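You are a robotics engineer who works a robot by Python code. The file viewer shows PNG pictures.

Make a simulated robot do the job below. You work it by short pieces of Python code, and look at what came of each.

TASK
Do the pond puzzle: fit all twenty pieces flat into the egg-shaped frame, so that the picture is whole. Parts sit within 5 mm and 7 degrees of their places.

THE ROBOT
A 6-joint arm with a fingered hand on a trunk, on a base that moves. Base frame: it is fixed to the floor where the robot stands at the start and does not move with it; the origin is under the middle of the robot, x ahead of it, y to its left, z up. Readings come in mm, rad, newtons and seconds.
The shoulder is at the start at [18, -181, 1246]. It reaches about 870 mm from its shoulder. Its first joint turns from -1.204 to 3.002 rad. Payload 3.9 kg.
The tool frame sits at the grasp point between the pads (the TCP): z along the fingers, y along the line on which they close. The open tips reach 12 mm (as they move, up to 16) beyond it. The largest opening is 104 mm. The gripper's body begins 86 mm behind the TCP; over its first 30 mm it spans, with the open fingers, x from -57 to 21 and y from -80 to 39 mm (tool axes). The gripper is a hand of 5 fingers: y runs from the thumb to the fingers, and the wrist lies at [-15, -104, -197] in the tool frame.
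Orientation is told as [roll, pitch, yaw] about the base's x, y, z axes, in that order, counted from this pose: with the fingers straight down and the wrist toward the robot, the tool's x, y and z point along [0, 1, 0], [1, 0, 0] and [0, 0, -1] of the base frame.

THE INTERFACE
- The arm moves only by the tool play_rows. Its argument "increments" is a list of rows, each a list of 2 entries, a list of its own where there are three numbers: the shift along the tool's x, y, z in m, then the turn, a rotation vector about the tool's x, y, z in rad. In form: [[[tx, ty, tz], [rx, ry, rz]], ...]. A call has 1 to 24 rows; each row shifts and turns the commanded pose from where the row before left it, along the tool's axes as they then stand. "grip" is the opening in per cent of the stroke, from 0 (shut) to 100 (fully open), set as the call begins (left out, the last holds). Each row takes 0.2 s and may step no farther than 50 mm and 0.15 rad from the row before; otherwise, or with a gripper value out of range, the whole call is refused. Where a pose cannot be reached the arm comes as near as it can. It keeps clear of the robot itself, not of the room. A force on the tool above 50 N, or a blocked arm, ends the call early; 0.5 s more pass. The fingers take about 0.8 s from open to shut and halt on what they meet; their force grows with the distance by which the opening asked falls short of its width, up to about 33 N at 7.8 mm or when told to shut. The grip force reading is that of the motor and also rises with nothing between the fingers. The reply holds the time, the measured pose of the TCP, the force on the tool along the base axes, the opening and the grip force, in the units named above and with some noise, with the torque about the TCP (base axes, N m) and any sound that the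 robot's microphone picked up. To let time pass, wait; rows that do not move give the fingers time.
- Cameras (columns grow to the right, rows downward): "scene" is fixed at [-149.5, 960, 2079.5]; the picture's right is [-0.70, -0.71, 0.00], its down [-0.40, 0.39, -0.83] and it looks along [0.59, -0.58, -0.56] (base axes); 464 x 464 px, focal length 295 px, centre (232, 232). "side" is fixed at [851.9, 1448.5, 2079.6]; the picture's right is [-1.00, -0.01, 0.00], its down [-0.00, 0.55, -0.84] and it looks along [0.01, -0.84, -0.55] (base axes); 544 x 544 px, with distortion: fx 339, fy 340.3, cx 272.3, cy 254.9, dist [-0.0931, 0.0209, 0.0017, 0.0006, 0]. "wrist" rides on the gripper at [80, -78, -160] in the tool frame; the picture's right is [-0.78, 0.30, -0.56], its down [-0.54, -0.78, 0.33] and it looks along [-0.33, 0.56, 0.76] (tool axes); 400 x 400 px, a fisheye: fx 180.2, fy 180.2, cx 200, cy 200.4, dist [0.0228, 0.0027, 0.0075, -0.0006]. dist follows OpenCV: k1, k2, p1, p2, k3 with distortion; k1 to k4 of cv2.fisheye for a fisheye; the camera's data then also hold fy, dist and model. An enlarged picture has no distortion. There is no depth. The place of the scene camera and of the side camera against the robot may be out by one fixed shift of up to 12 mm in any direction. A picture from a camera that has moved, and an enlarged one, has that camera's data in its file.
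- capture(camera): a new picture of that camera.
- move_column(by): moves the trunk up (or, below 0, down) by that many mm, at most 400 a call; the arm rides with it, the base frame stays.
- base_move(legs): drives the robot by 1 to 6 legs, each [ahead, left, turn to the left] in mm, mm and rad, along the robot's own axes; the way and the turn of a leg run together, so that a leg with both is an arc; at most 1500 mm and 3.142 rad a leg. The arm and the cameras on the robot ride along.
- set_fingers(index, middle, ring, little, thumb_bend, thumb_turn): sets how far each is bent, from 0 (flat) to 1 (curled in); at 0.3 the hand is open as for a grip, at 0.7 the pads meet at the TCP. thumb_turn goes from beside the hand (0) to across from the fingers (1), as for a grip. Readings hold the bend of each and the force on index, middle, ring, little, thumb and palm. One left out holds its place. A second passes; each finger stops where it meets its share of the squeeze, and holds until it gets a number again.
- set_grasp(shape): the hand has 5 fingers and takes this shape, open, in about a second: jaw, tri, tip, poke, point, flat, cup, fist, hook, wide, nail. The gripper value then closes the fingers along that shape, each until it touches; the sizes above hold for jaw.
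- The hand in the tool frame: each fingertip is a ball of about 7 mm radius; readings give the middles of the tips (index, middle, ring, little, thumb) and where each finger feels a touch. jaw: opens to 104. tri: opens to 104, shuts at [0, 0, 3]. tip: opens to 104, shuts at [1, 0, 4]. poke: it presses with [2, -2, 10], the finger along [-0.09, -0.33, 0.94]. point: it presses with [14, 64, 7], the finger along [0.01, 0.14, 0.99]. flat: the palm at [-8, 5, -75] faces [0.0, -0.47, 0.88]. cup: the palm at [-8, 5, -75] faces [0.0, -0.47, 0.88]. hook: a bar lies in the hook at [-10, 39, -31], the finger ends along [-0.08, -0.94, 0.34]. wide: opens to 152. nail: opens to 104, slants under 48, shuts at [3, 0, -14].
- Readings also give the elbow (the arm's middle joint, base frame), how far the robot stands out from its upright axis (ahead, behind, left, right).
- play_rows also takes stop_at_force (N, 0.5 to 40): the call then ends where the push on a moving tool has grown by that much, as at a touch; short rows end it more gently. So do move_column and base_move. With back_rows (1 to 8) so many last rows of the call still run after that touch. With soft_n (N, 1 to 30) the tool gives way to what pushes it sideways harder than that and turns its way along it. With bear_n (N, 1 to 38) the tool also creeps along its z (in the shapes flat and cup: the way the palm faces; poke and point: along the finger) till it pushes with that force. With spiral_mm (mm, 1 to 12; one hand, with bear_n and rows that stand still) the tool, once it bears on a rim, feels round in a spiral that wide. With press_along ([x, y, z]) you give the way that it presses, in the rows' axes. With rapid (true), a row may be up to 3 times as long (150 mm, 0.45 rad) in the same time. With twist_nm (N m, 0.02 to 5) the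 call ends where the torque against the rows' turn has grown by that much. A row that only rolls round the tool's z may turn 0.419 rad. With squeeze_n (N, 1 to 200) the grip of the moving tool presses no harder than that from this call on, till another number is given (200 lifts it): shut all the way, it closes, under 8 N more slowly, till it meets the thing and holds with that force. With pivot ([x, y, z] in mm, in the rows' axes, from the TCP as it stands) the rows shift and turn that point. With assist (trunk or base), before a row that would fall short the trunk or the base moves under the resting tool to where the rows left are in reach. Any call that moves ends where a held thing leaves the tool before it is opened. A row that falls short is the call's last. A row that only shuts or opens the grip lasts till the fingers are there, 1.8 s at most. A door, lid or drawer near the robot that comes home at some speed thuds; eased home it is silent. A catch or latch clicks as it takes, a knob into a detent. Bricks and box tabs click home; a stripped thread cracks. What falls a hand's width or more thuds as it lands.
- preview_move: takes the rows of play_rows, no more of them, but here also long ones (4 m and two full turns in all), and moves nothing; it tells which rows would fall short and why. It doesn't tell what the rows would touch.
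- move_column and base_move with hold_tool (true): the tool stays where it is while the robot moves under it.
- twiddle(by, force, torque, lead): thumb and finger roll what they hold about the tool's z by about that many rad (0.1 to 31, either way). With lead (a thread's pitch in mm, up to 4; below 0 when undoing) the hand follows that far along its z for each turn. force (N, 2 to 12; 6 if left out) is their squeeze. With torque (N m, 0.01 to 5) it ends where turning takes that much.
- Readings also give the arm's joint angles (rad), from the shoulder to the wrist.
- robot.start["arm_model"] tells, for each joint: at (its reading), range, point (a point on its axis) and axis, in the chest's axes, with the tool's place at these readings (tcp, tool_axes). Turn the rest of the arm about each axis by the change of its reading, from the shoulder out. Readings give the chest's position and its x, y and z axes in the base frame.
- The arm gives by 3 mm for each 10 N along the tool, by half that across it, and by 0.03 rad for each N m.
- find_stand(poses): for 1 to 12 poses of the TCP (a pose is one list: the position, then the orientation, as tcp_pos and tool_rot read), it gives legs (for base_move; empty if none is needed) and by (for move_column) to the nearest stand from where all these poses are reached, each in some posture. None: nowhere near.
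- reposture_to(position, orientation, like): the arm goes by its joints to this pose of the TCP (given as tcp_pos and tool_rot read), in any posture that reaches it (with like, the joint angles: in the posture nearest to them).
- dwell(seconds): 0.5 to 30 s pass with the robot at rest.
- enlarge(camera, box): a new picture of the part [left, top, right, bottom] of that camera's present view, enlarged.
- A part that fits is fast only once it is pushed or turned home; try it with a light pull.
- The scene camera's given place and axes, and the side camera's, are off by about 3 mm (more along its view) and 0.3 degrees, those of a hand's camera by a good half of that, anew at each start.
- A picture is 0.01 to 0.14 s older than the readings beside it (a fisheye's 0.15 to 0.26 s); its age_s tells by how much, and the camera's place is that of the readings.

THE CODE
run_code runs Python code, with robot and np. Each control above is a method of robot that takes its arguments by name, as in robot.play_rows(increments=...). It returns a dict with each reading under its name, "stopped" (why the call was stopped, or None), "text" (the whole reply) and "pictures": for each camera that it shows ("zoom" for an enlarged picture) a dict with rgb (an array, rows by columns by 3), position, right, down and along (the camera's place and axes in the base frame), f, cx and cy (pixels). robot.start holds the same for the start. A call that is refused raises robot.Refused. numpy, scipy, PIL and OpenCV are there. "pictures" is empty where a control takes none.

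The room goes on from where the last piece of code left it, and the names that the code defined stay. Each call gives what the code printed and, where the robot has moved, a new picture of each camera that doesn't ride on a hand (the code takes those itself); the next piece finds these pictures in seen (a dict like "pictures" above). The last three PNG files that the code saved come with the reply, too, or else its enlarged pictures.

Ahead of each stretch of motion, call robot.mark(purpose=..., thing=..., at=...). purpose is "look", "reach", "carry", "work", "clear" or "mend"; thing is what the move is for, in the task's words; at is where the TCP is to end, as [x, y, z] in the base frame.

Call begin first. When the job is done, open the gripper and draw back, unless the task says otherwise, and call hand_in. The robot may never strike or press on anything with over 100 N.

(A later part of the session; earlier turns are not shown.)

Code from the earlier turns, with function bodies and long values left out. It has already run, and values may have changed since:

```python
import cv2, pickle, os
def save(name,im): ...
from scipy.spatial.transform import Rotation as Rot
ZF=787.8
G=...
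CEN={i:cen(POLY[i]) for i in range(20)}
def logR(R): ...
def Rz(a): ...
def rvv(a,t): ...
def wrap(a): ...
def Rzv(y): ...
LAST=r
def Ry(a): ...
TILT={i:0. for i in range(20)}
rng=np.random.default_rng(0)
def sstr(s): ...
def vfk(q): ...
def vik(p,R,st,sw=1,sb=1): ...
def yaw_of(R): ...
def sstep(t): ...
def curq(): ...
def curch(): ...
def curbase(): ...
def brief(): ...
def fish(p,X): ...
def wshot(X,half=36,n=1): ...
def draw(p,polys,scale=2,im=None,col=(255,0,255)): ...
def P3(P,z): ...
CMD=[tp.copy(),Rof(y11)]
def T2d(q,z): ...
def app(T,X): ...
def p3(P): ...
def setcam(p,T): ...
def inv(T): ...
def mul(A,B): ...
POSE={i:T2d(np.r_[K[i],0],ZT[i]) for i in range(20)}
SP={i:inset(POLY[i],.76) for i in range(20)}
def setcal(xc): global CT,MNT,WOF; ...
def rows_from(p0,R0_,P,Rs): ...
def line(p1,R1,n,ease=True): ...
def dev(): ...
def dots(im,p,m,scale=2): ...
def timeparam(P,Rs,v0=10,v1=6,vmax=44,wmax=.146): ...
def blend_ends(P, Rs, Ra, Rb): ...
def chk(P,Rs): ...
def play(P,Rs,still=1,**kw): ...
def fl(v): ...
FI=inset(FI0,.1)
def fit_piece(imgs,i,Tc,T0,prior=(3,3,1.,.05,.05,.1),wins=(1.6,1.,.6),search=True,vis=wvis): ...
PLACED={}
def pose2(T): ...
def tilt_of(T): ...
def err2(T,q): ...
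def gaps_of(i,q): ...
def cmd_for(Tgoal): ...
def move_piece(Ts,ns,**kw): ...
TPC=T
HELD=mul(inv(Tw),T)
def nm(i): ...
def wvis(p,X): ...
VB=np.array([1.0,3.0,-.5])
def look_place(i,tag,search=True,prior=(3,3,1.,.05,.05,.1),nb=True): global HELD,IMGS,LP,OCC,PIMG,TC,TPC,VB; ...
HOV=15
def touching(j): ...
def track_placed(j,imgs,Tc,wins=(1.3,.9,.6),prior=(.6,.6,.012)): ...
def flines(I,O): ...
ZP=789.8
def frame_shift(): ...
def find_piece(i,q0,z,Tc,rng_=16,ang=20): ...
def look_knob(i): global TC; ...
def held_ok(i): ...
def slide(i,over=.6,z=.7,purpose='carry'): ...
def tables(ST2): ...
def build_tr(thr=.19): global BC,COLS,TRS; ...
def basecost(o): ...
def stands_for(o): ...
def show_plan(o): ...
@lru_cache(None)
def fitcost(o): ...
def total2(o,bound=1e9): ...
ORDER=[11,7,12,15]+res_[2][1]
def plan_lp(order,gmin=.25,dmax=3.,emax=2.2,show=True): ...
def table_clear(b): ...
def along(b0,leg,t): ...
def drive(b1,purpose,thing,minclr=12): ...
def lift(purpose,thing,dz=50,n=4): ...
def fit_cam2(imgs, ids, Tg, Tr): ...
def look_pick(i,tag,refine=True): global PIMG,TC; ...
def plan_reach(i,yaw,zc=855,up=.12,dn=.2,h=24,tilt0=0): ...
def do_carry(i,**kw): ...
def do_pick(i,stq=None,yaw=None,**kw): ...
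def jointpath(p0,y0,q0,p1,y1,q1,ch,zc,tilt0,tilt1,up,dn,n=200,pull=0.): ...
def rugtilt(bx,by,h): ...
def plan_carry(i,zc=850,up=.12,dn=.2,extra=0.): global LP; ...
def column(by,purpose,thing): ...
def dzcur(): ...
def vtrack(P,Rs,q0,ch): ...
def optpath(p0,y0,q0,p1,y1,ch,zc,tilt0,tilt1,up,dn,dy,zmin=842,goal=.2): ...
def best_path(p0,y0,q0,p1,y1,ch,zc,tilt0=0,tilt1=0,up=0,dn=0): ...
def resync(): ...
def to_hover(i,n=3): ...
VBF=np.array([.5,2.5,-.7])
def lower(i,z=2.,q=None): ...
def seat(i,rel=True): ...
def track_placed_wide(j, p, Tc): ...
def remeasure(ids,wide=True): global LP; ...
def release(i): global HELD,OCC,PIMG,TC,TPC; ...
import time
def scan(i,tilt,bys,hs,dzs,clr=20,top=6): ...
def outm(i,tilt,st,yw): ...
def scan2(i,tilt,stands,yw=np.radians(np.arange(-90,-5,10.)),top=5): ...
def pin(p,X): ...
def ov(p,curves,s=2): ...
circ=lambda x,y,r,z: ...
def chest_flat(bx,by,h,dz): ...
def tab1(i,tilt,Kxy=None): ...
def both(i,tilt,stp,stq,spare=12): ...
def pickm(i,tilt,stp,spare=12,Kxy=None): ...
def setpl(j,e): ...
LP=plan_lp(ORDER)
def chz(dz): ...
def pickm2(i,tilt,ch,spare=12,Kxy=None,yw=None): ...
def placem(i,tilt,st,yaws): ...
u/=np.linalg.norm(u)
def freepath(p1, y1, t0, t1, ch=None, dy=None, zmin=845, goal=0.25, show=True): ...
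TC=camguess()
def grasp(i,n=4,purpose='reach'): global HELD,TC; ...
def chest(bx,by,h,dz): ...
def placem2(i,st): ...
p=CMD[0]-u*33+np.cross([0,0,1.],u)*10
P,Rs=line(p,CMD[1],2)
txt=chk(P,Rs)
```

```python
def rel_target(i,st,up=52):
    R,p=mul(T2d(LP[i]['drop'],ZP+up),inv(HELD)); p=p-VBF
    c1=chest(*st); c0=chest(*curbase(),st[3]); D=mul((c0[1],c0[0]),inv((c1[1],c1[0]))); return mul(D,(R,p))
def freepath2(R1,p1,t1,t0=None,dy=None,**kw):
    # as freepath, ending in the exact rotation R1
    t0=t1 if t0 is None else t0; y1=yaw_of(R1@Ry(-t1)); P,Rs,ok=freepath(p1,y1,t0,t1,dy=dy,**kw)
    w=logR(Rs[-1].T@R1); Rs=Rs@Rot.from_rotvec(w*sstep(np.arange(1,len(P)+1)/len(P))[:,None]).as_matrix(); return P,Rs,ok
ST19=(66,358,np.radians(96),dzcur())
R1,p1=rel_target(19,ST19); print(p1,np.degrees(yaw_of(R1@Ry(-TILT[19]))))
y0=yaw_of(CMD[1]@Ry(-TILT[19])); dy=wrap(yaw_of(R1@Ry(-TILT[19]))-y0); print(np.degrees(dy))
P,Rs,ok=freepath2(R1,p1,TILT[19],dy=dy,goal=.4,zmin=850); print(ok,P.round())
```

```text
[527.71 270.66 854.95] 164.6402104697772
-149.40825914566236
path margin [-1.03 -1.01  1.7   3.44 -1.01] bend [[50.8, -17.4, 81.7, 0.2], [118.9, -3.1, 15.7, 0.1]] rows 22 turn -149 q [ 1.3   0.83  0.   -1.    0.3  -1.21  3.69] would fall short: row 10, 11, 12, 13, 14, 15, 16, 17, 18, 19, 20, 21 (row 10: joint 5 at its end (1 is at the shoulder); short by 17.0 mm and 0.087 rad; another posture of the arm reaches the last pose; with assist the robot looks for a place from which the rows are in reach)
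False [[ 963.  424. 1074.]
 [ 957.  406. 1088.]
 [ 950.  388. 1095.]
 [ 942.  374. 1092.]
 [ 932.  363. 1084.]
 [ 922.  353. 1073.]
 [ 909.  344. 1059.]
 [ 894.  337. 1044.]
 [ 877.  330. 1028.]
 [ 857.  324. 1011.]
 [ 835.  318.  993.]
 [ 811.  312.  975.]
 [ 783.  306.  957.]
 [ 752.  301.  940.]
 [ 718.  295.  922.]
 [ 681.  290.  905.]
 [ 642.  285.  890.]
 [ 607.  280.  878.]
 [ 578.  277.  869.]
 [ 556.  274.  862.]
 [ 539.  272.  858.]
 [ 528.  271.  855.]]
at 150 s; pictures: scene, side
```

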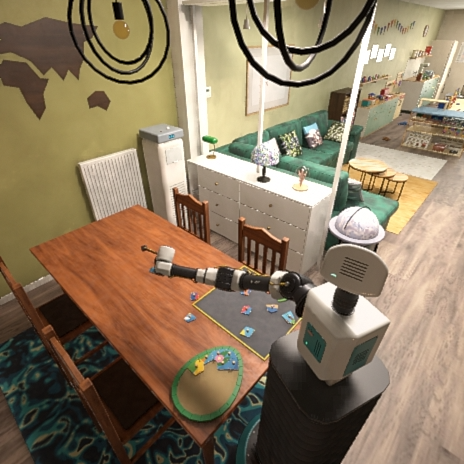

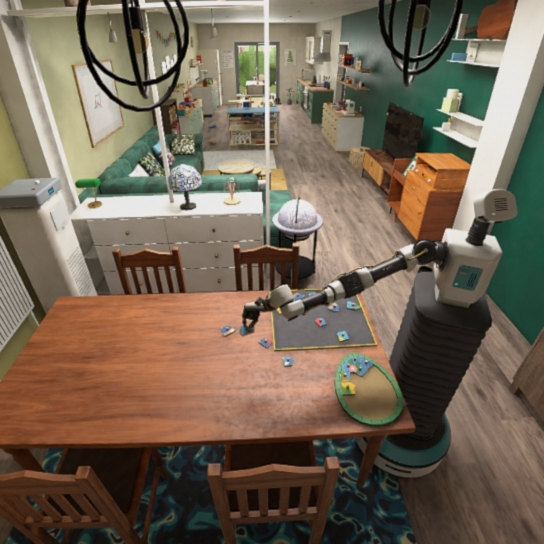

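```python
def jpath(R1,p1,t1,t0=None,ch=None,zmin=848,goal=.35,show=True,v1=12):
    # one smooth curve that follows the joint-space line, with the hand kept level
    ch=curch() if ch is None else ch; t0=t1 if t0 is None else t0; q0=curq(); q1,m1=vik(p1,R1,ch); s=np.linspace(0,1,200)
    pp,RR,ax,pt=vfk(q0+(q1-q0)*s[:,None]); base=pp@ch[1].T+ch[0]; Rw=ch[1]@RR; tl=t0+(t1-t0)*s
    yw=np.unwrap([yaw_of(Rw[n]@Ry(-tl[n])) for n in range(200)])
    base+=(CMD[0]-base[0])*(1-s[:,None])+(p1-base[-1])*s[:,None]; yw+=wrap(yaw_of(CMD[1]@Ry(-t0))-yw[0])*(1-s)+wrap(yaw_of(R1@Ry(-t1))-yw[-1])*s
    lin=CMD[0]+(p1-CMD[0])*s[:,None]; ylin=yw[0]+(yw[-1]-yw[0])*s
    Bs=np.stack([27/4*s*(1-s)**2,27/4*s*s*(1-s)]); idx=np.linspace(0,199,30).astype(int); Rt=rvv(np.array([0,1.,0]),tl); Bp=np.linalg.pinv(Bs.T)
    def mkp(V,ii):
        O=np.einsum('nkc,kt->ntc',V,Bs[:,ii]); P=lin[ii]+O[...,:3]; P[...,2]=np.maximum(P[...,2],np.minimum(lin[ii,2],zmin))
        return P,Rzv(ylin[ii]+O[...,3])@Rt[ii]
    mu=Bp@np.c_[base-lin,yw-ylin]; sg=np.tile([45,45,25,.25],(2,1)).astype(float); best=None
    for it in range(10):
        V=mu+sg*rng.standard_normal((140,2,4)); V[0]=mu; V[2]=mu/2; V[3]=0
        if best is not None: V[1]=best[1]
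        P,Rs=mkp(V,idx); Q,m=vtrack(P,Rs,q0,ch); mm=np.minimum(m[...,1],m.min(2)+.15); g=np.minimum(goal,np.minimum(np.maximum(mm[:,:1],.05)+s[idx]*.8,min(m1[1],m1.min()+.15)+(1-s[idx])*.8))
        L=np.linalg.norm(np.diff(P,axis=1),axis=2).sum(1)
        sc=-np.maximum(g-mm,0).max(1)-.3*np.maximum(g-mm,0).mean(1)-np.abs(np.diff(Q,axis=1)).sum((1,2))*.004-L*.0002-((V/[100,100,40,.8])**2).sum((1,2))*.002
        o=np.argsort(-sc)[:16]; mu=V[o].mean(0); sg=V[o].std(0)*1.15+[1,1,.5,.01]
        if best is None or sc[o[0]]>best[0]: best=(sc[o[0]],V[o[0]].copy(),Q[o[0]],m[o[0]])
    P,Rs=mkp(best[1][None],np.arange(200))
    P,Rs=timeparam(P[0],blend_ends(P[0],Rs[0],CMD[1],R1),v0=12,v1=v1); txt=chk(P,Rs).split('\n')[0]
    if show: print('path margin',best[3].min(0),'bend',best[1].round(1).tolist(),'rows',len(P),'turn',round(np.degrees(yw[-1]-yw[0])),'q',best[2][-1],txt)
    return P,Rs,(best[3].min()>.05 and txt.startswith('every'))
P,Rs,ok=jpath(R1,p1,TILT[19],goal=.45); print(ok,P.round()[::2])
```

```text
path margin [0.5  0.43 1.68 3.13 9.  ] bend [[20.3, 130.1, -27.6, 0.2], [-0.9, 74.2, -3.6, -0.2]] rows 27 turn 211 q [-0.65  1.28  0.    1.64  1.93 -1.41 -1.67] every row is in reach
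True [[ 961.  448. 1055.]
 [ 941.  483. 1033.]
 [ 917.  514. 1011.]
 [ 888.  535.  990.]
 [ 853.  546.  970.]
 [ 813.  544.  951.]
 [ 770.  528.  934.]
 [ 724.  499.  919.]
 [ 680.  462.  906.]
 [ 640.  419.  893.]
 [ 603.  376.  882.]
 [ 571.  334.  872.]
 [ 543.  294.  861.]
 [ 528.  271.  855.]]
at 150 s; pictures: scene, side
```

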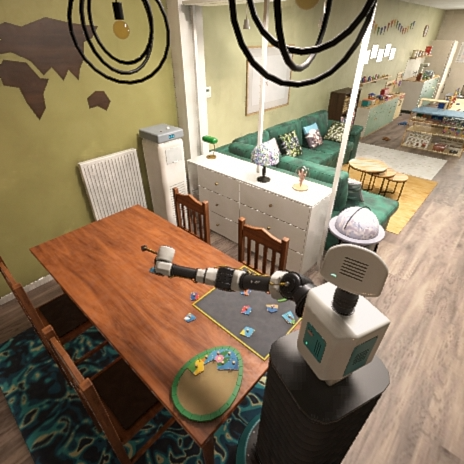

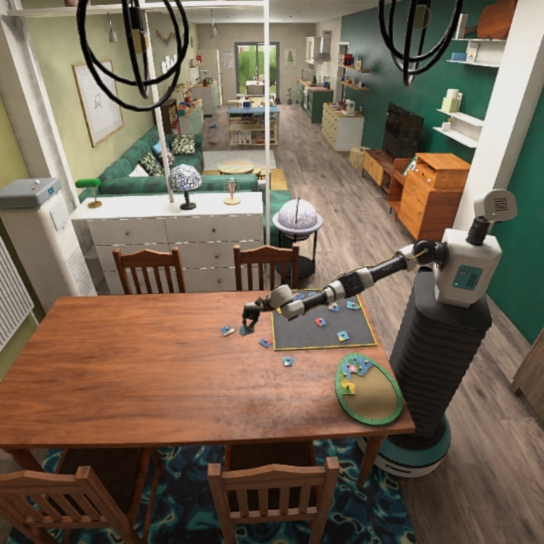

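```python
robot.mark(purpose='carry',thing=nm(19),at=fl(np.r_[G[19][:2],803])); r=play(P,Rs,still=0); brief(); print(dev(),held_ok(19))
if not r['stopped'] and held_ok(19) and np.linalg.norm(dev()[:3])<12:
    ok=drive(ST19,'carry',nm(19)); print(resync()); brief()
    R,p=mul(T2d(LP[19]['drop'],ZP+HOV),inv(HELD)); print(p-VBF-CMD[0],logR(CMD[1].T@R),vik(p,R,curch()))
    look_place(19,'high',search='rot',nb=False)
```

```text
t 157.2 tcp [522.9, 272.2, 861.0] rot [0.458, -0.006, 2.856] F [0.2, 0.7, -0.8] open 9.8 gf 6.1 ff [5.3, 0.0, 0.0, 0.0, 5.3, 0.0] base [89.0, 325.3, 1.259] q [-0.681, 1.328, 0.0, 1.663, 1.977, -1.384, -1.642]
[ -4.81   1.54   6.05  -0.15   3.06 -17.48] True
drive [30.37 26.45  0.42] clear table/legs [29. 99.] tcp y range 272.0 485.0 z 861.0
landed [ 63.4  359.7    1.68] off [-2.6   1.7   0.31] clear [ 71. 100.] dev [ -1.4   -0.04   4.25   0.73   2.03 -17.3 ]
[ 1.4   0.04 -4.25]
t 159.0 tcp [484.6, 489.5, 859.2] rot [0.456, -0.005, -3.005] F [0.2, -0.5, 0.4] open 9.8 gf 6.4 ff [5.3, 0.0, 0.0, 0.0, 5.2, 0.0] base [63.4, 359.7, 1.681] q [-0.674, 1.319, 0.0, 1.66, 1.969, -1.393, -1.642]
[  4.71  -3.98 -41.25] [ 0.01  0.   -0.01] (array([-0.46,  1.04,  0.  ,  1.5 ,  1.69, -1.61, -1.67]), array([0.39, 0.7 , 1.73, 3.11, 9.  ]))
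[high] cam fit [ 0.14 -0.25  1.81] [132, 427, 204] 0.044 | vis-cmd [1.47 1.72 1.08] [-4.2 -0.5 -1.5] F [0.2, -0.5, 0.4] ff 5.3 5.2
   slip [-0.07 -0.71  0.81] [ 0.5  -0.57  2.26] 108 5 0.013 | z 58.85 tilt [-0.48 -0.31] vs drop [-3.86  2.42  1.5 ] vs fin [-4.34  3.77  1.5 ] gaps {4: 1.11, 7: 6.51, 13: 0.29, 15: 4.59}
at 159 s; pictures: scene, side, a.png
```

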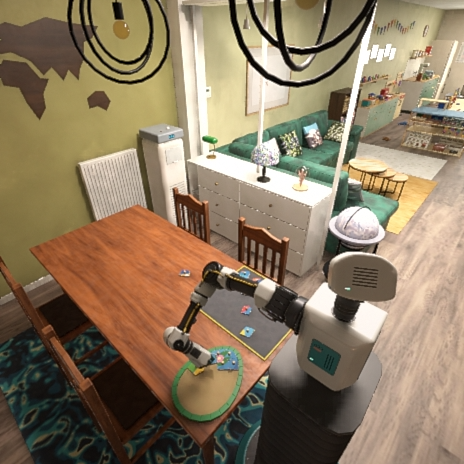

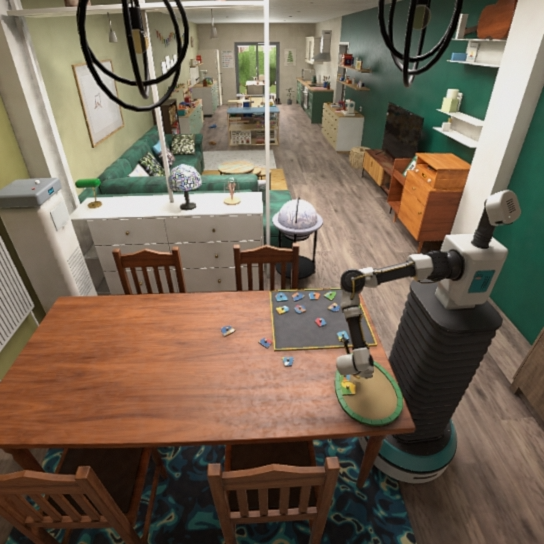

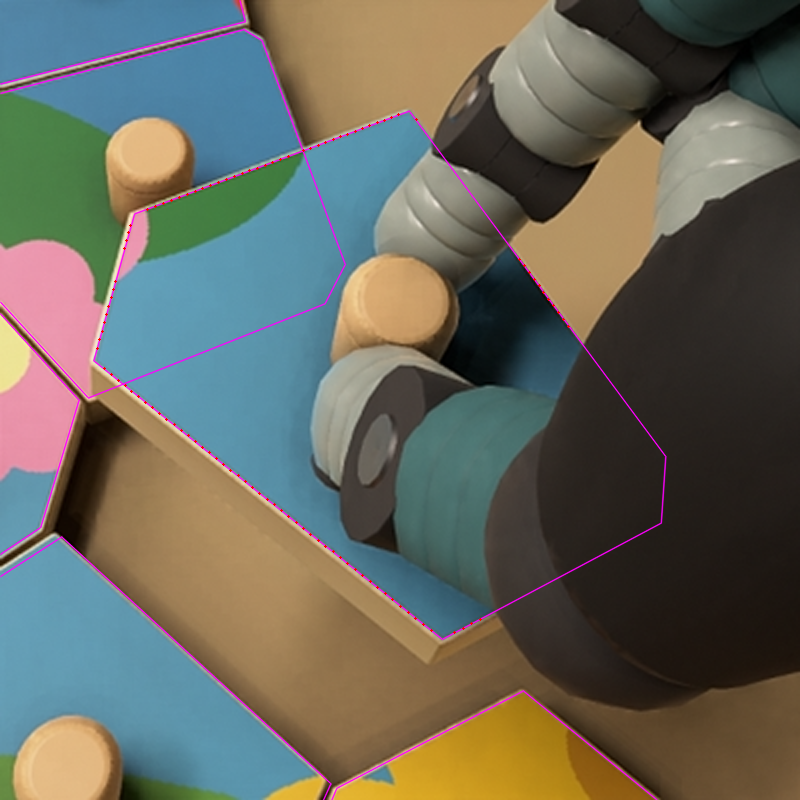

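```python
def remeasure(ids,wide=True,nmin=70):
    global LP
    for j in ids:
        X=app(POSE[j],p3(SP[j])); w=setcam({},TC)
        if np.hypot(*(fish(w,X).mean(0)-200))>155 or (wvis(w,X)).mean()<.15: print(j,'unseen'); continue
        p=wshot(POSE[j][1],40,2); o=track_placed_wide(j,p,TC) if wide else track_placed(j,[p],TC)
        if o is None or o[3]>.1 or o[2]<nmin: print(j,'no fit',None if o is None else (o[1]*[1,1,57.3],o[2],round(o[3],3))); continue
        POSE[j]=o[0]; q=pose2(o[0]); q[2]=G[j][2]+wrap(q[2]-G[j][2]); PLACED[j]=q; print(j,'moved',o[1]*[1,1,57.3],o[2],round(o[3],3),'vs nominal',err2(o[0],G[j]),gaps_of(j,q))
    LP=plan_lp(ORDER)
remeasure([15,7,4,13,11,12])
print({j:gaps_of(j,PLACED[j]) for j in PLACED}); print(LP[19],G[19],gaps_of(19,LP[19]['drop']),gaps_of(19,LP[19]['fin']))
p=setcam(wshot(np.r_[G[15][:2],ZP],90,2),TC); save('a.png',draw(p,[app(POSE[j],p3(SP[j])) for j in PLACED]+[P3(FI,ZF-.5)],2))
```

```text
15 no fit (array([ 0.04, -1.22,  0.46]), 129, np.float64(0.11))
7 moved [ 0.46 -0.03 -0.03] 148 0.045 vs nominal [-0.14 -0.73 -0.48] {11: 0.81, 13: 0.52, 15: 0.73, -1: 0.18}
4 moved [0.14 0.02 0.21] 196 0.059 vs nominal [ 0.56 -0.71  0.12] {15: -0.1, -1: -0.09}
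13 moved [ 0.4   0.03 -0.27] 103 0.033 vs nominal [ 0.61  0.   -0.73] {7: 0.18, 11: 0.97, 12: 0.8}
11 no fit (array([ 0.13,  0.12, -0.13]), 172, np.float64(0.104))
12 moved [ 0.08 -0.02  0.08] 147 0.083 vs nominal [-0.07  1.06 -0.32] {11: 0.94, 13: 0.79, -1: 1.23}
clearances {19: 0.91, 17: 1.89, 8: 2.0, 16: 2.0, 10: 1.71, 1: 1.62, 18: 1.85, 6: 1.2, 5: 1.6, 3: 1.26, 14: 2.0, 2: 1.15, 9: 1.48, 0: 0.86} slack 0.0
{11: {7: 0.81, 12: 0.94, 13: 0.97, -1: 0.21}, 7: {11: 0.81, 13: 0.18, 15: 0.73, -1: 0.18}, 12: {11: 0.94, 13: 0.79, -1: 1.23}, 15: {4: -0.1, 7: 0.73, -1: 0.37}, 4: {15: -0.1, -1: -0.09}, 13: {7: 0.18, 11: 0.97, 12: 0.79}}
{'fin': array([490.85, 485.77,  10.46]), 'drop': array([489.83, 486.82,  10.48]), 'c': np.float64(0.9076796692661051)} [490.97 485.59  10.49] {4: 0.92, 7: 3.84, 13: 0.91, 15: 0.91} {4: 0.74, 7: 2.42, 13: 0.26, 15: 0.26}
at 159 s; pictures: a.png
```

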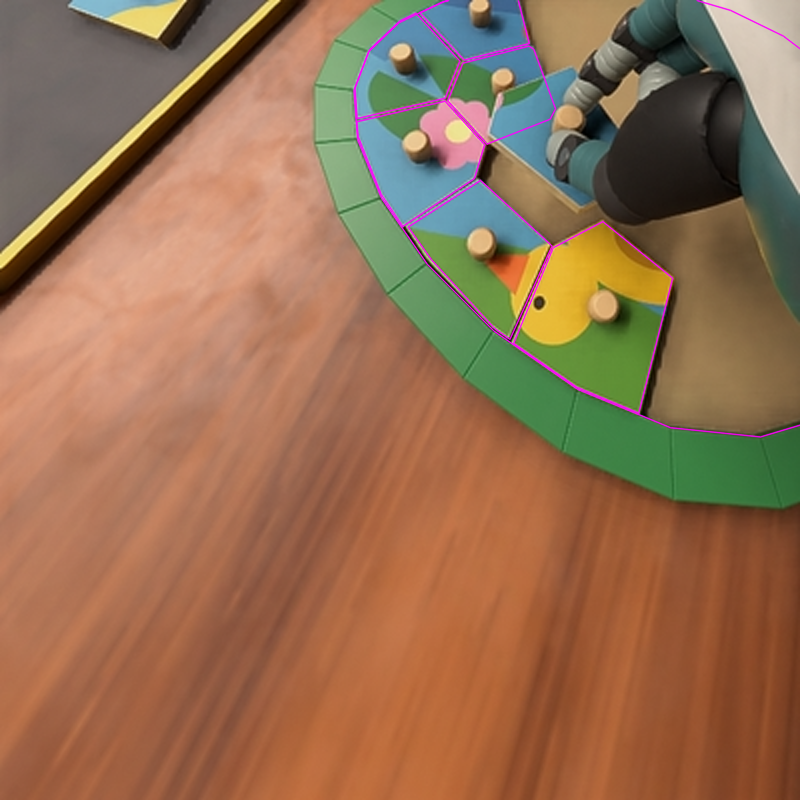

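```python
p=wshot(POSE[15][1],40,2); o=track_placed_wide(15,p,TC); print(o[1]*[1,1,57.3],o[2:]); POSE[15]=o[0]; q=pose2(o[0]); q[2]=G[15][2]+wrap(q[2]-G[15][2]); PLACED[15]=q; print(gaps_of(15,q))
p=setcam(p,TC); save('b.png',draw(p,[app(POSE[j],p3(SP[j])) for j in PLACED]+[P3(FI,ZF-.5)],2))
LP=plan_lp(ORDER); print(LP[19],gaps_of(19,LP[19]['drop']),gaps_of(19,LP[19]['fin']))
print(VBF,VB)
R,p=mul(T2d(LP[19]['drop'],ZP+HOV),inv(HELD)); print(chk(*line(p-VB,R,3)))
```

```text
[ 0.05 -1.21  0.46] (127, np.float64(0.11436806257447785))
{4: 1.23, 7: -0.12, -1: 0.29}
clearances {19: 0.92, 17: 1.91, 8: 2.0, 16: 2.0, 10: 1.66, 1: 1.64, 18: 2.0, 6: 1.39, 5: 1.57, 3: 1.35, 14: 2.0, 2: 1.27, 9: 1.6, 0: 1.0} slack 0.0
{'fin': array([491.09, 485.38,  10.47]), 'drop': array([490.23, 486.49,  10.49]), 'c': np.float64(0.9204925021428704)} {4: 0.92, 7: 3.4, 13: 0.92, 15: 0.92} {4: 1.05, 7: 2.03, 13: 0.26, 15: 0.25}
[ 0.5  2.5 -0.7] [1.47 1.72 1.08]
every row is in reach
fingertips at the last pose, as now bent (base frame): [[477.0, 482.0, 814.0], [486.0, 521.0, 864.0], [486.0, 539.0, 862.0], [486.0, 552.0, 861.0], [499.0, 487.0, 814.0]]
at 159 s; pictures: scene, side, b.png
```

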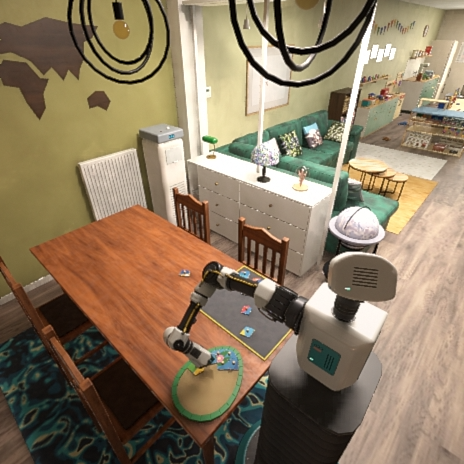

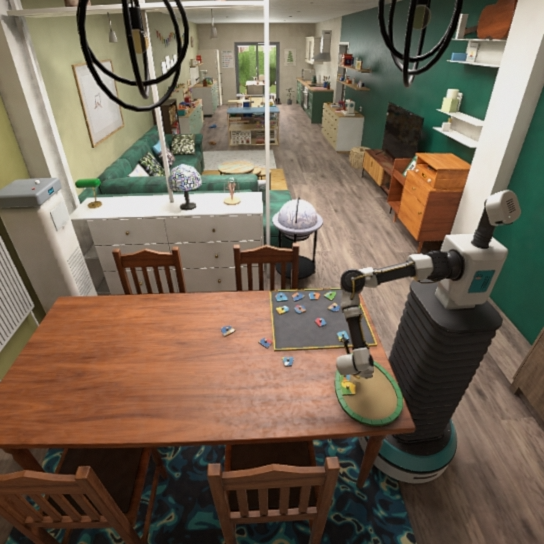

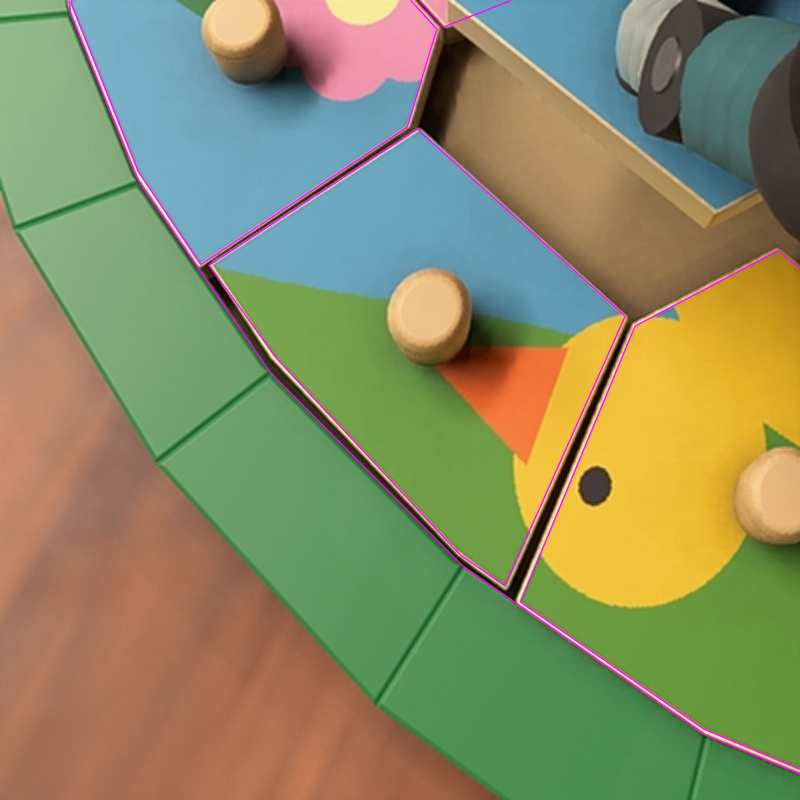

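```python
def to_hover(i,n=4,hov=14.):
    R,p=cmd_for(T2d(LP[i]['drop'],ZP+hov)); print('to hover',p-CMD[0])
    robot.mark(purpose='carry',thing=nm(i),at=fl(p-[0,0,hov])); P,Rs=line(p,R,n,ease=False); t=np.arange(1,n+1)/n; s=np.minimum(1,t*1.6)[:,None]; P[:,:2]=CMD[0][:2]+s*(p-CMD[0])[:2]; P[:,2]=CMD[0][2]+(1-(1-t)**1.7)*(p-CMD[0])[2]
    r=play(P,Rs,still=2); brief(); look_place(i,'hover',search='rot',nb=True); print('   knob in pinch',app(HELD,np.r_[CEN[i],9.3]))
to_hover(19)
```

```text
to hover [  4.31  -2.14 -44.87]
t 160.7 tcp [485.9, 488.3, 815.2] rot [0.471, -0.016, -3.019] F [0.1, -0.2, 0.2] open 8.4 gf 6.5 ff [4.7, 0.1, 0.0, 0.0, 4.8, 0.0] base [63.4, 359.7, 1.681] q [-0.457, 1.033, 0.0, 1.501, 1.702, -1.616, -1.649]
[hover] cam fit [ 1.5  -1.29  0.81] [134, 541, 227] 0.039 | vis-cmd [-0.2   1.61  0.94] [-16.2   0.1   3.5] F [0.1, -0.2, 0.2] ff 4.7 4.8
   neighbours moved  7:[0.09 0.11 0.03](149,0.04) 15:[0.13 0.38 0.02](183,0.12) 4:[ 0.05  0.24 -0.04](172,0.04) 13:[-0.3  -0.1   0.33](130,0.11)
   slip [ 0.78  0.06 -0.04] [ 0.67 -3.61 -3.7 ] 110 5 0.01 | z 13.8 tilt [-3.55  0.14] vs drop [-0.59 -0.09 -3.77] vs fin [-1.6   1.39 -2.81] gaps {4: 0.68, 7: 3.26, 13: -0.54, 15: 1.21}
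   knob in pinch [ 1.48 -0.44  3.4 ]
at 161 s; pictures: scene, side, a.png
```

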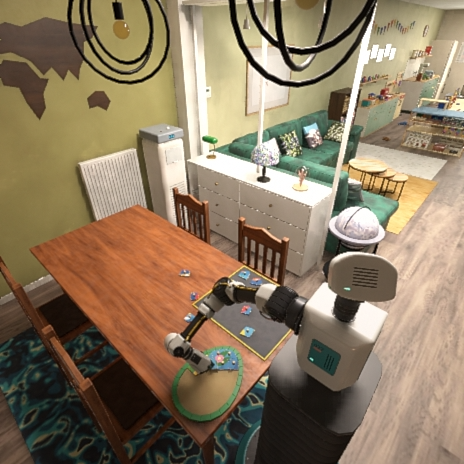

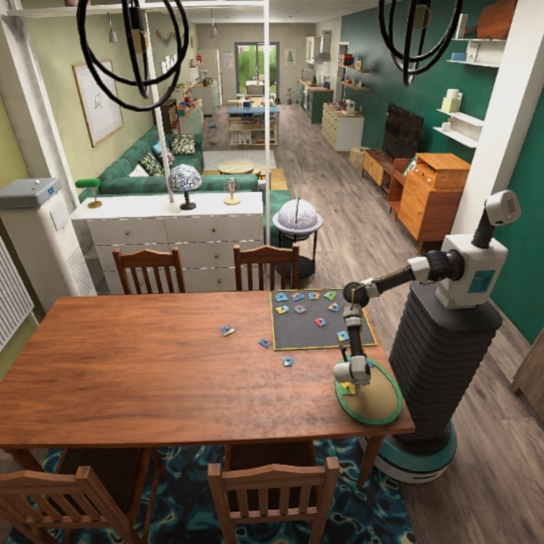

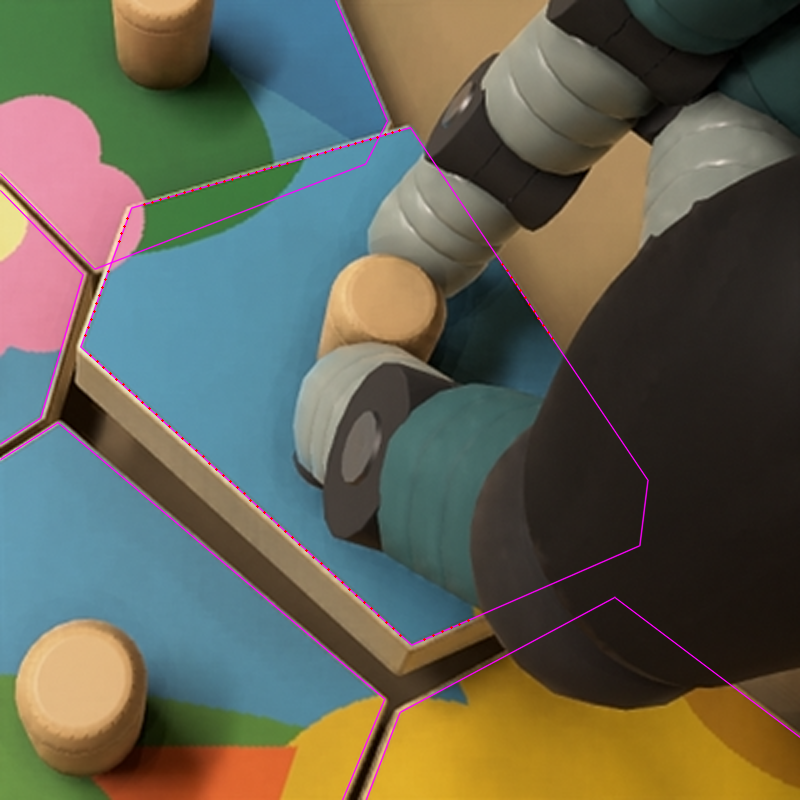

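```python
def align(i,z=12.5,n=2):
    q=LP[i]['drop']; robot.mark(purpose='carry',thing=nm(i),at=fl(cmd_for(T2d(q,ZP+1))[1]))
    r=move_piece([T2d(q,ZP+z)],[n],still=1); look_place(i,'aligned',nb=False); print('   knob in pinch',app(HELD,np.r_[CEN[i],9.3]),'open',LAST['opening'],LAST['fingertips'][0],LAST['fingertips'][4],LAST.get('touch')); return r
print(LAST['fingertips'],LAST.get('touch'))
r=align(19)
```

```text
[[1.1, 10.8, 3.8], [-7.8, -2.6, -57.9], [-25.2, -3.6, -64.4], [-37.3, -4.9, -69.7], [1.4, -11.6, 3.6]] [[1.9, 6.4, 4.4], None, None, None, [2.6, -5.4, 3.0]]
[aligned] cam fit [ 2.5  -1.79  0.48] [132, 401, 170] 0.038 | vis-cmd [-0.5   1.21  1.19] [-21.3   0.6   2.7] F [-0.3, -0.4, -0.1] ff 4.7 4.9
   slip [ 0.06 -0.1  -0.25] [-0.04 -0.39  0.04] 110 5 0.012 | z 12.51 tilt [-0.37  0.33] vs drop [-0.24 -0.55 -0.01] vs fin [-1.24  0.94  0.96] gaps {4: 1.72, 7: 3.02, 13: 0.56, 15: 1.25}
   knob in pinch [ 1.45 -0.44  3.66] open 8.3 [1.1, 10.8, 3.8] [1.4, -11.6, 3.6] [[2.0, 6.2, 3.7], None, None, None, [2.9, -5.3, 3.0]]
at 162 s; pictures: scene, side, a.png
```

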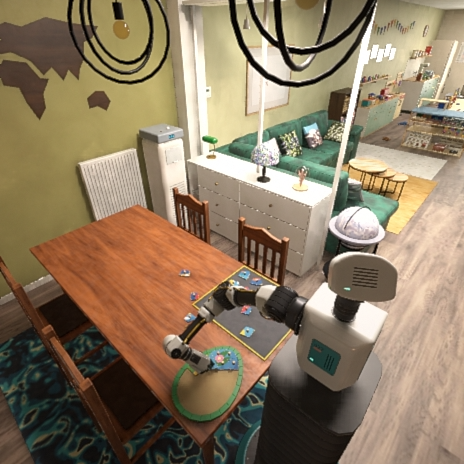

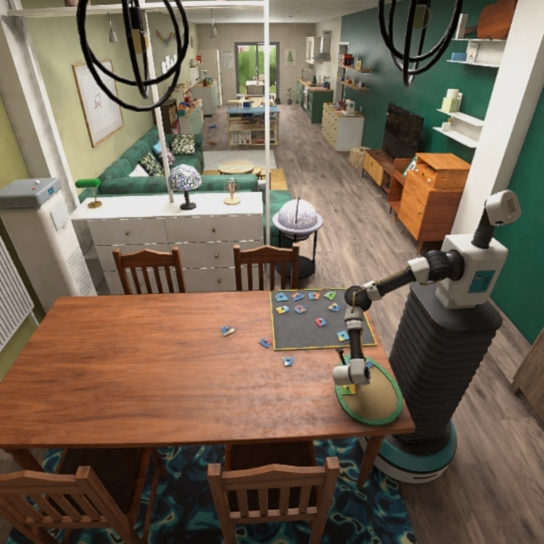

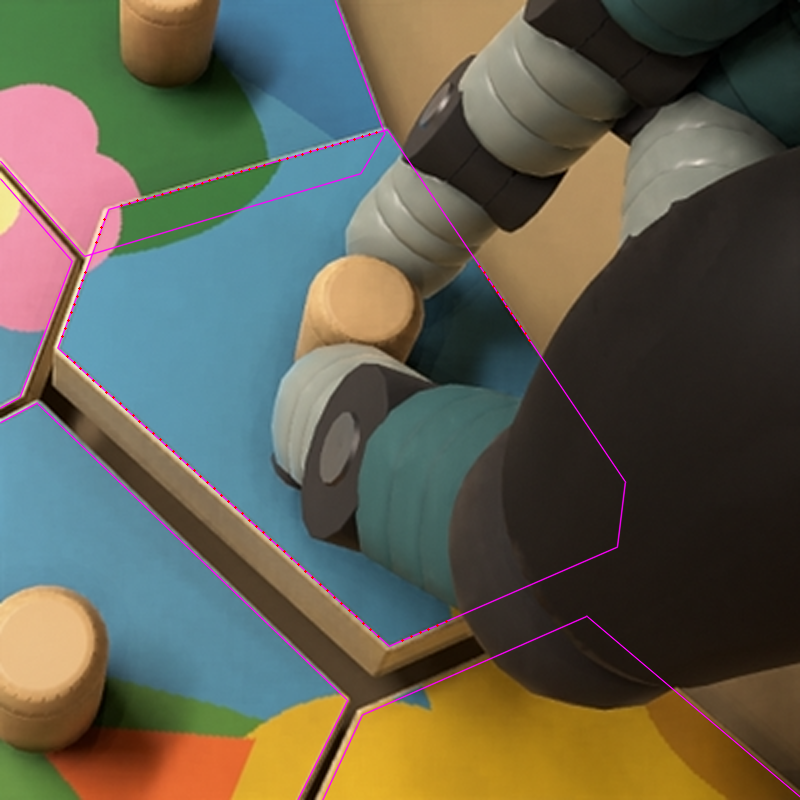

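```python
def lower(i,z=1.5,q=None):
    q=LP[i]['drop'] if q is None else q; z0=TPC[1][2]-ZP
    robot.mark(purpose='carry',thing=nm(i),at=fl(cmd_for(T2d(q,ZP+z))[1]))
    r=move_piece([T2d(q,ZP+max(min(z0-.8,12.5),z)),T2d(q,ZP+z)],[1 if z0<13.5 else 2,3],stop_at_force=2.5); look_place(i,'down'); return r
r=lower(19); brief()
```

```text
STOPPED: stopped in row 5: the force on the tool changed by as much as was asked; the commanded pose now lies on the row's line, as far along as the tool got
[down] cam fit [ 0.46 -1.19  0.35] [130, 397, 170] 0.035 | vis-cmd [ 1.85  0.73 -0.26] [-3.7 -4.6 -2.6] F [-0.2, 0.4, -0.4] ff 5.1 5.2
   neighbours moved  7:[-0.25 -0.44 -0.12](126,0.03) 15:[-0.07 -0.12 -0.07](184,0.12) 4:[-0.1  -0.06  0.03](176,0.05) 13:[-0.28 -0.81 -0.21](124,0.05)
   slip [ 0.24 -1.54  1.84] [-3.6   4.05  2.75] 75 5 0.011 | z 8.85 tilt [4.07 3.55] vs drop [ 0.63 -1.9   3.21] vs fin [-0.28  0.25  3.5 ] gaps {4: 2.01, 7: 1.15, 13: -0.37, 15: -0.9}
t 163.7 tcp [488.2, 487.8, 809.0] rot [0.457, -0.089, -2.951] F [-0.2, 0.4, -0.4] open 8.6 gf 5.4 ff [5.1, 0.1, 0.0, 0.0, 5.2, 0.1] base [63.4, 359.7, 1.681] q [-0.375, 0.965, 0.0, 1.414, 1.651, -1.731, -1.761]
at 164 s; pictures: scene, side, a.png
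```

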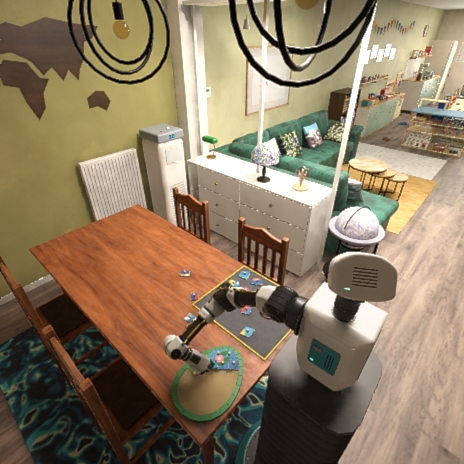

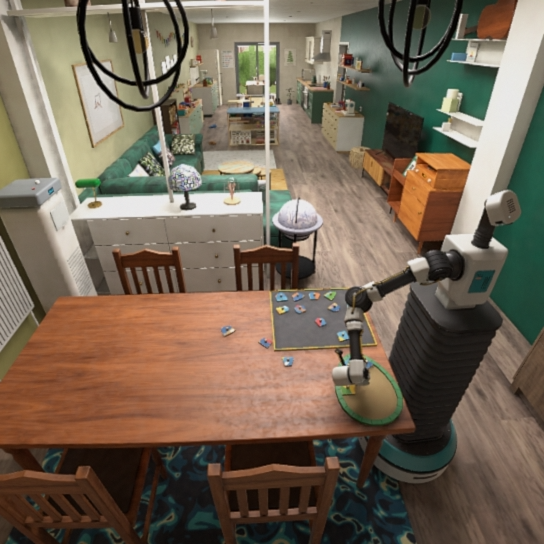

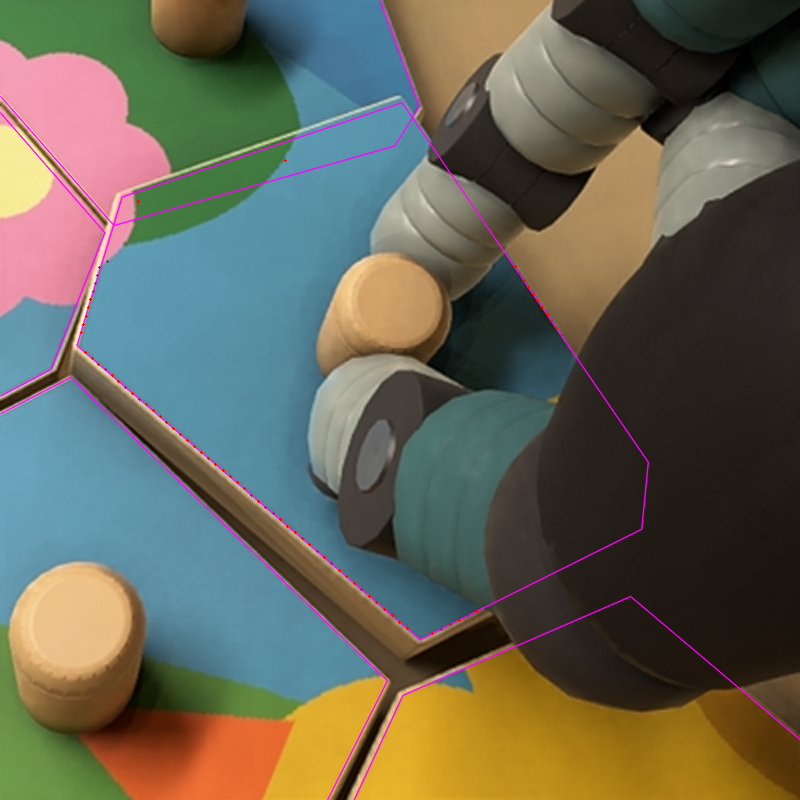

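```python
PIMG=wshot(TPC[1],38,3)
T=TPC
for it in range(2):
    T,d2,m,r=fit_piece([PIMG],19,TC,T,prior=(3,3,3.,.08,.08,.1),wins=(2.2,1.4,.8,.6),search=False); print(d2[:3],np.degrees(d2[3:]),len(r),set(m['k']),np.median(np.abs(r)))
V=app(T,p3(SP[19])); print((V-[0,0,ZP]).round(1)); print(T[1][2]-ZP,tilt_of(T),err2(T,LP[19]['drop']))
Tb=(T[0],T[1]+T[0]@[0,0,-10]); print('bottom gaps',gaps_of(19,pose2(Tb)),'top gaps',gaps_of(19,pose2(T)))
print('knob in pinch',app(mul(inv(mul(TC,inv(CT))),T),np.r_[CEN[19],9.3]),'cam',TC[1])
for j in (13,15,4,7): print(j,app(POSE[j],p3(SP[j]))[:,:2].round(1).tolist())
p=setcam(PIMG,TC); save('a.png',dots(draw(p,[V,app(Tb,p3(SP[19]))]+[app(POSE[j],p3(SP[j])) for j in PLACED],3),p,m))
save('b.png',cv2.resize(np.clip(p['rgb'],0,255).astype(np.uint8),None,fx=3,fy=3,interpolation=cv2.INTER_CUBIC))
```

```text
[-0.3  -0.18 -0.44] [-1.76  1.14  0.61] 114 {np.int64(0), np.int64(2), np.int64(3), np.int64(4), np.int64(5)} 0.010454304190427033
[-0.01 -0.   -0.01] [-0.01  0.01  0.  ] 114 {np.int64(0), np.int64(2), np.int64(3), np.int64(4), np.int64(5)} 0.010344605193717132
[[514.5 504.7   4.3]
 [491.2 520.1   4.9]
 [484.  517.5   5.8]
 [460.7 471.1  12.3]
 [490.6 450.5  11.5]
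 [507.9 456.7   9.4]]
8.40996706620217 [5.16 5.36] [ 0.32 -2.09  3.8 ]
bottom gaps {4: 3.48, 7: 0.31, 13: -2.16, 15: -0.21} top gaps {4: 2.2, 7: 0.96, 13: -0.87, 15: -0.88}
knob in pinch [ 2.9  -0.91  2.87] cam [580.58 507.5  980.47]
13 [[423.3, 440.8], [422.9, 437.2], [453.3, 409.7], [477.7, 416.2], [488.8, 448.5], [459.4, 471.6], [452.2, 471.3]]
15 [[518.6, 503.7], [507.8, 455.8], [542.8, 438.0], [549.7, 456.1], [560.3, 496.9], [560.9, 505.2]]
4 [[519.1, 505.9], [561.6, 508.3], [563.8, 541.0], [560.6, 569.2], [504.9, 565.2], [496.6, 522.9]]
7 [[508.2, 453.4], [490.2, 448.2], [479.0, 415.6], [511.1, 383.1], [517.2, 389.0], [535.6, 417.8], [543.1, 436.1]]
at 164 s; pictures: a.png, b.png
```

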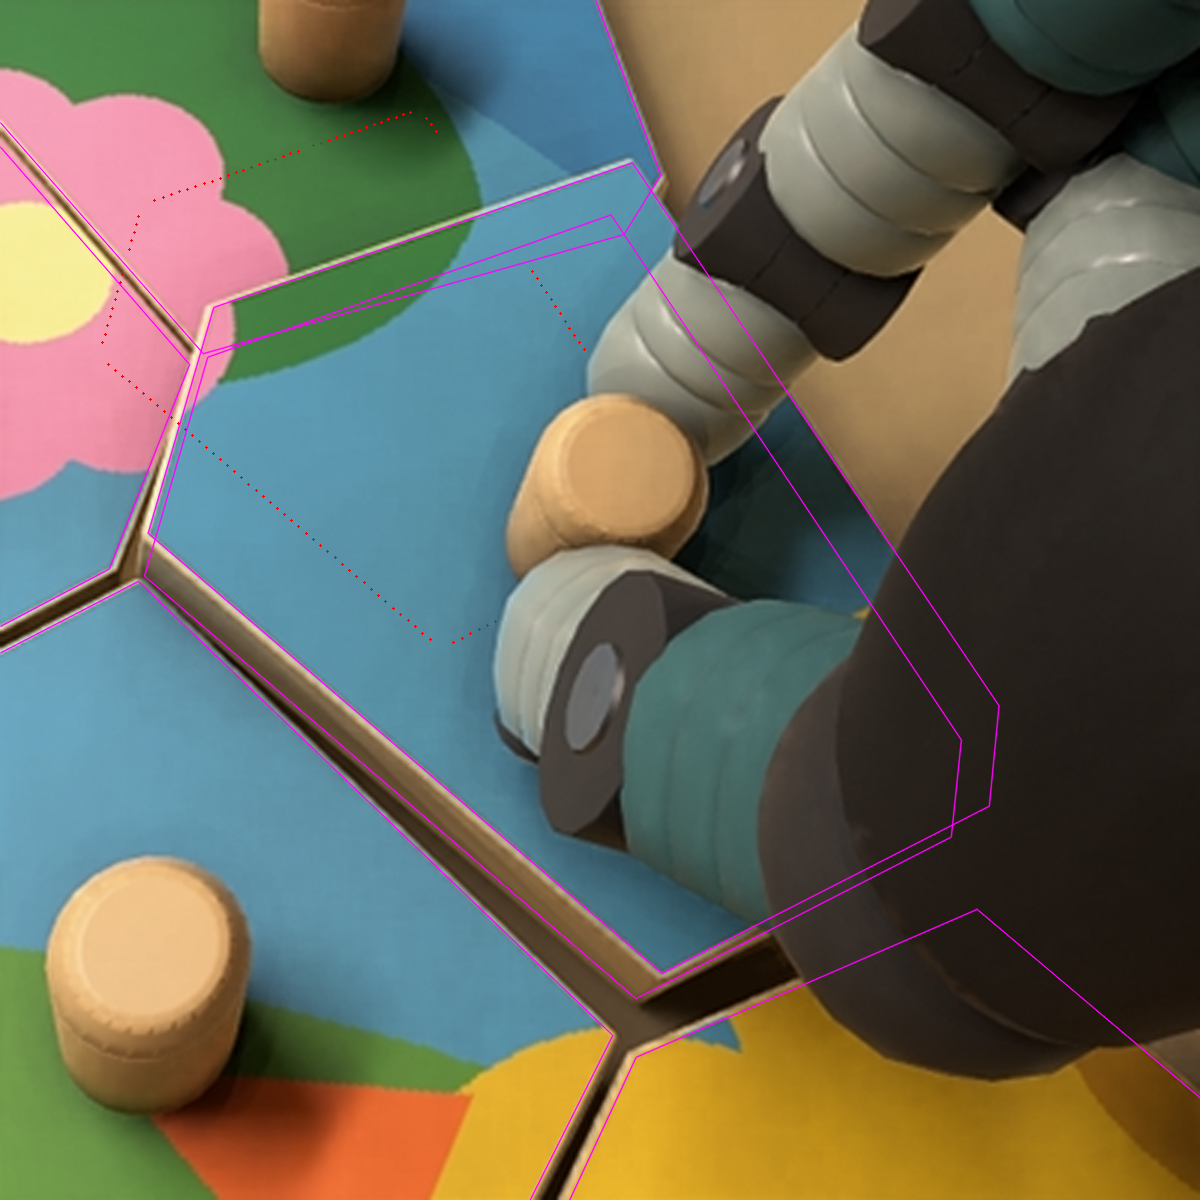

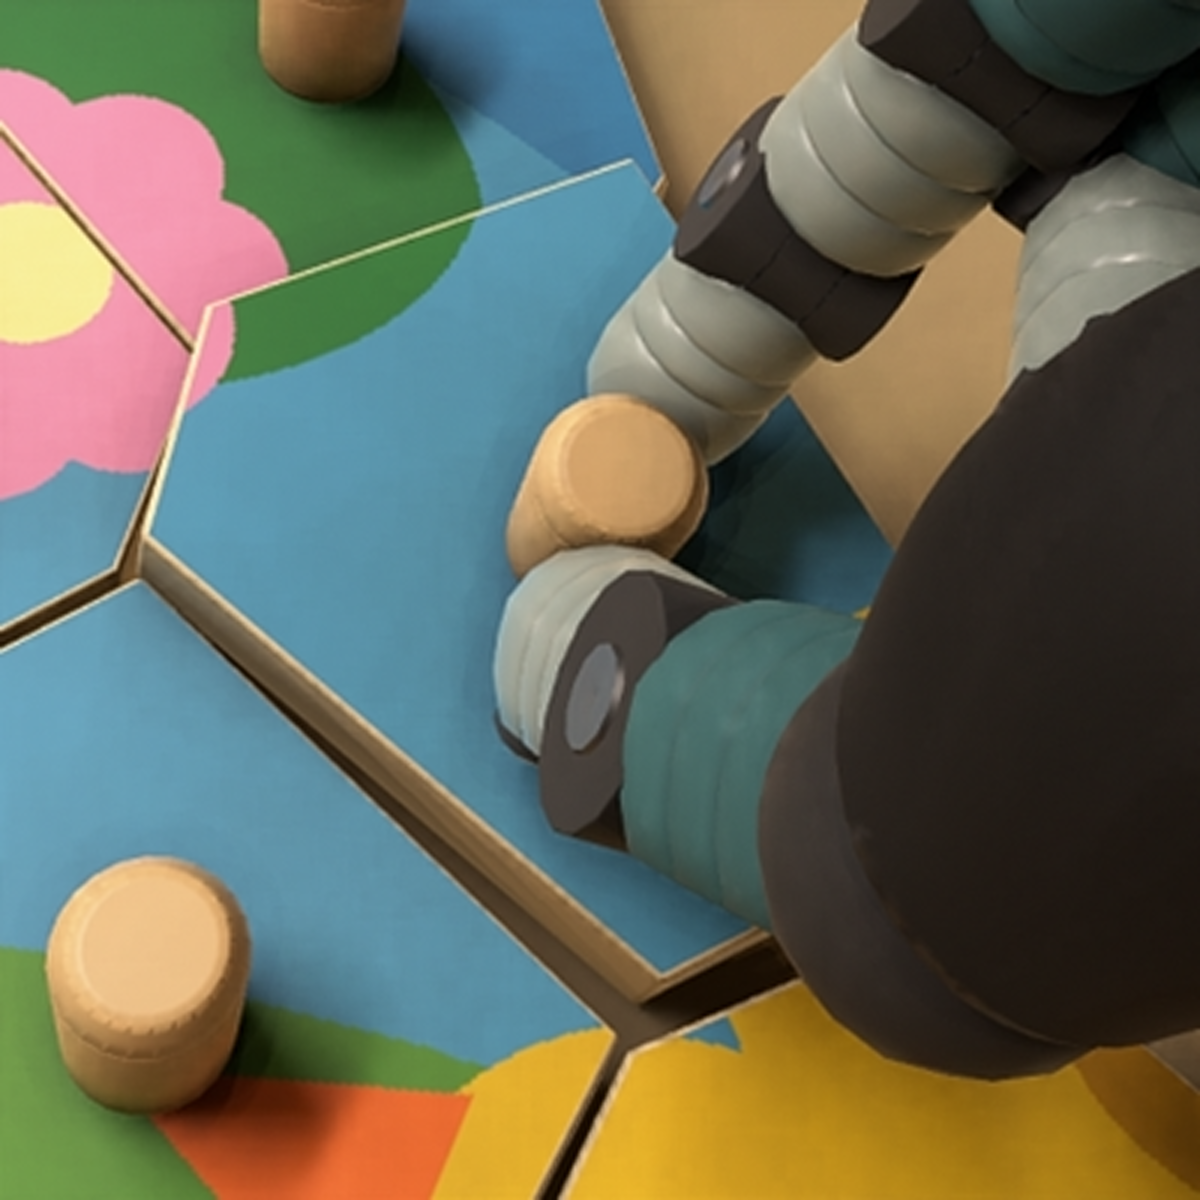

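```python
TPC=T; HELD=mul(inv(mul(TC,inv(CT))),T)
from scipy.optimize import minimize
def away_pose(i,away,gmin=.15,q0=None):
    q0=LP[i]['drop'] if q0 is None else q0; best=None
    for dx in np.arange(-3,3.01,.15):
        for dy in np.arange(-3,3.01,.15):
            for da in (-.008,0,.008):
                g=gaps_of(i,q0+[dx,dy,da])
                if min(v for k_,v in g.items() if k_ not in away)<gmin: continue
                s=min(g[a] for a in away)-abs(da)*15
                if best is None or s>best[0]: best=(s,q0+[dx,dy,da],g)
    return best[1],best[2]
t0=time.time(); qs,g=away_pose(19,[13]); print(qs,qs-LP[19]['drop'],g,err2(T,qs),time.time()-t0)
n=T[0][:,2]*np.sign(T[0][2,2]); print(n)
T1=(Rz(wrap(qs[2]-pose2(T)[2]))@T[0],np.r_[qs[:2]+n[:2]*4.5,T[1][2]+.2]); print(cmd_for(T1)[1]-CMD[0],logR(CMD[1].T@cmd_for(T1)[0]), vik(*cmd_for(T1)[::-1],curch()))
```

```text
[490.12 487.74  10.48] [0.45 1.35 0.  ] {4: 0.15, 7: 4.91, 13: 2.82, 15: 1.34} [-0.13 -3.44  3.8 ] 9.941220045089722
[0.09 0.09 0.99]
[0.81 3.85 0.21] [-0.03 -0.01  0.06] (array([-0.35,  0.97,  0.  ,  1.36,  1.68, -1.72, -1.76]), array([0.28, 0.79, 1.59, 2.87, 9.  ]))
at 164 s; pictures: none, as the robot has not moved
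```

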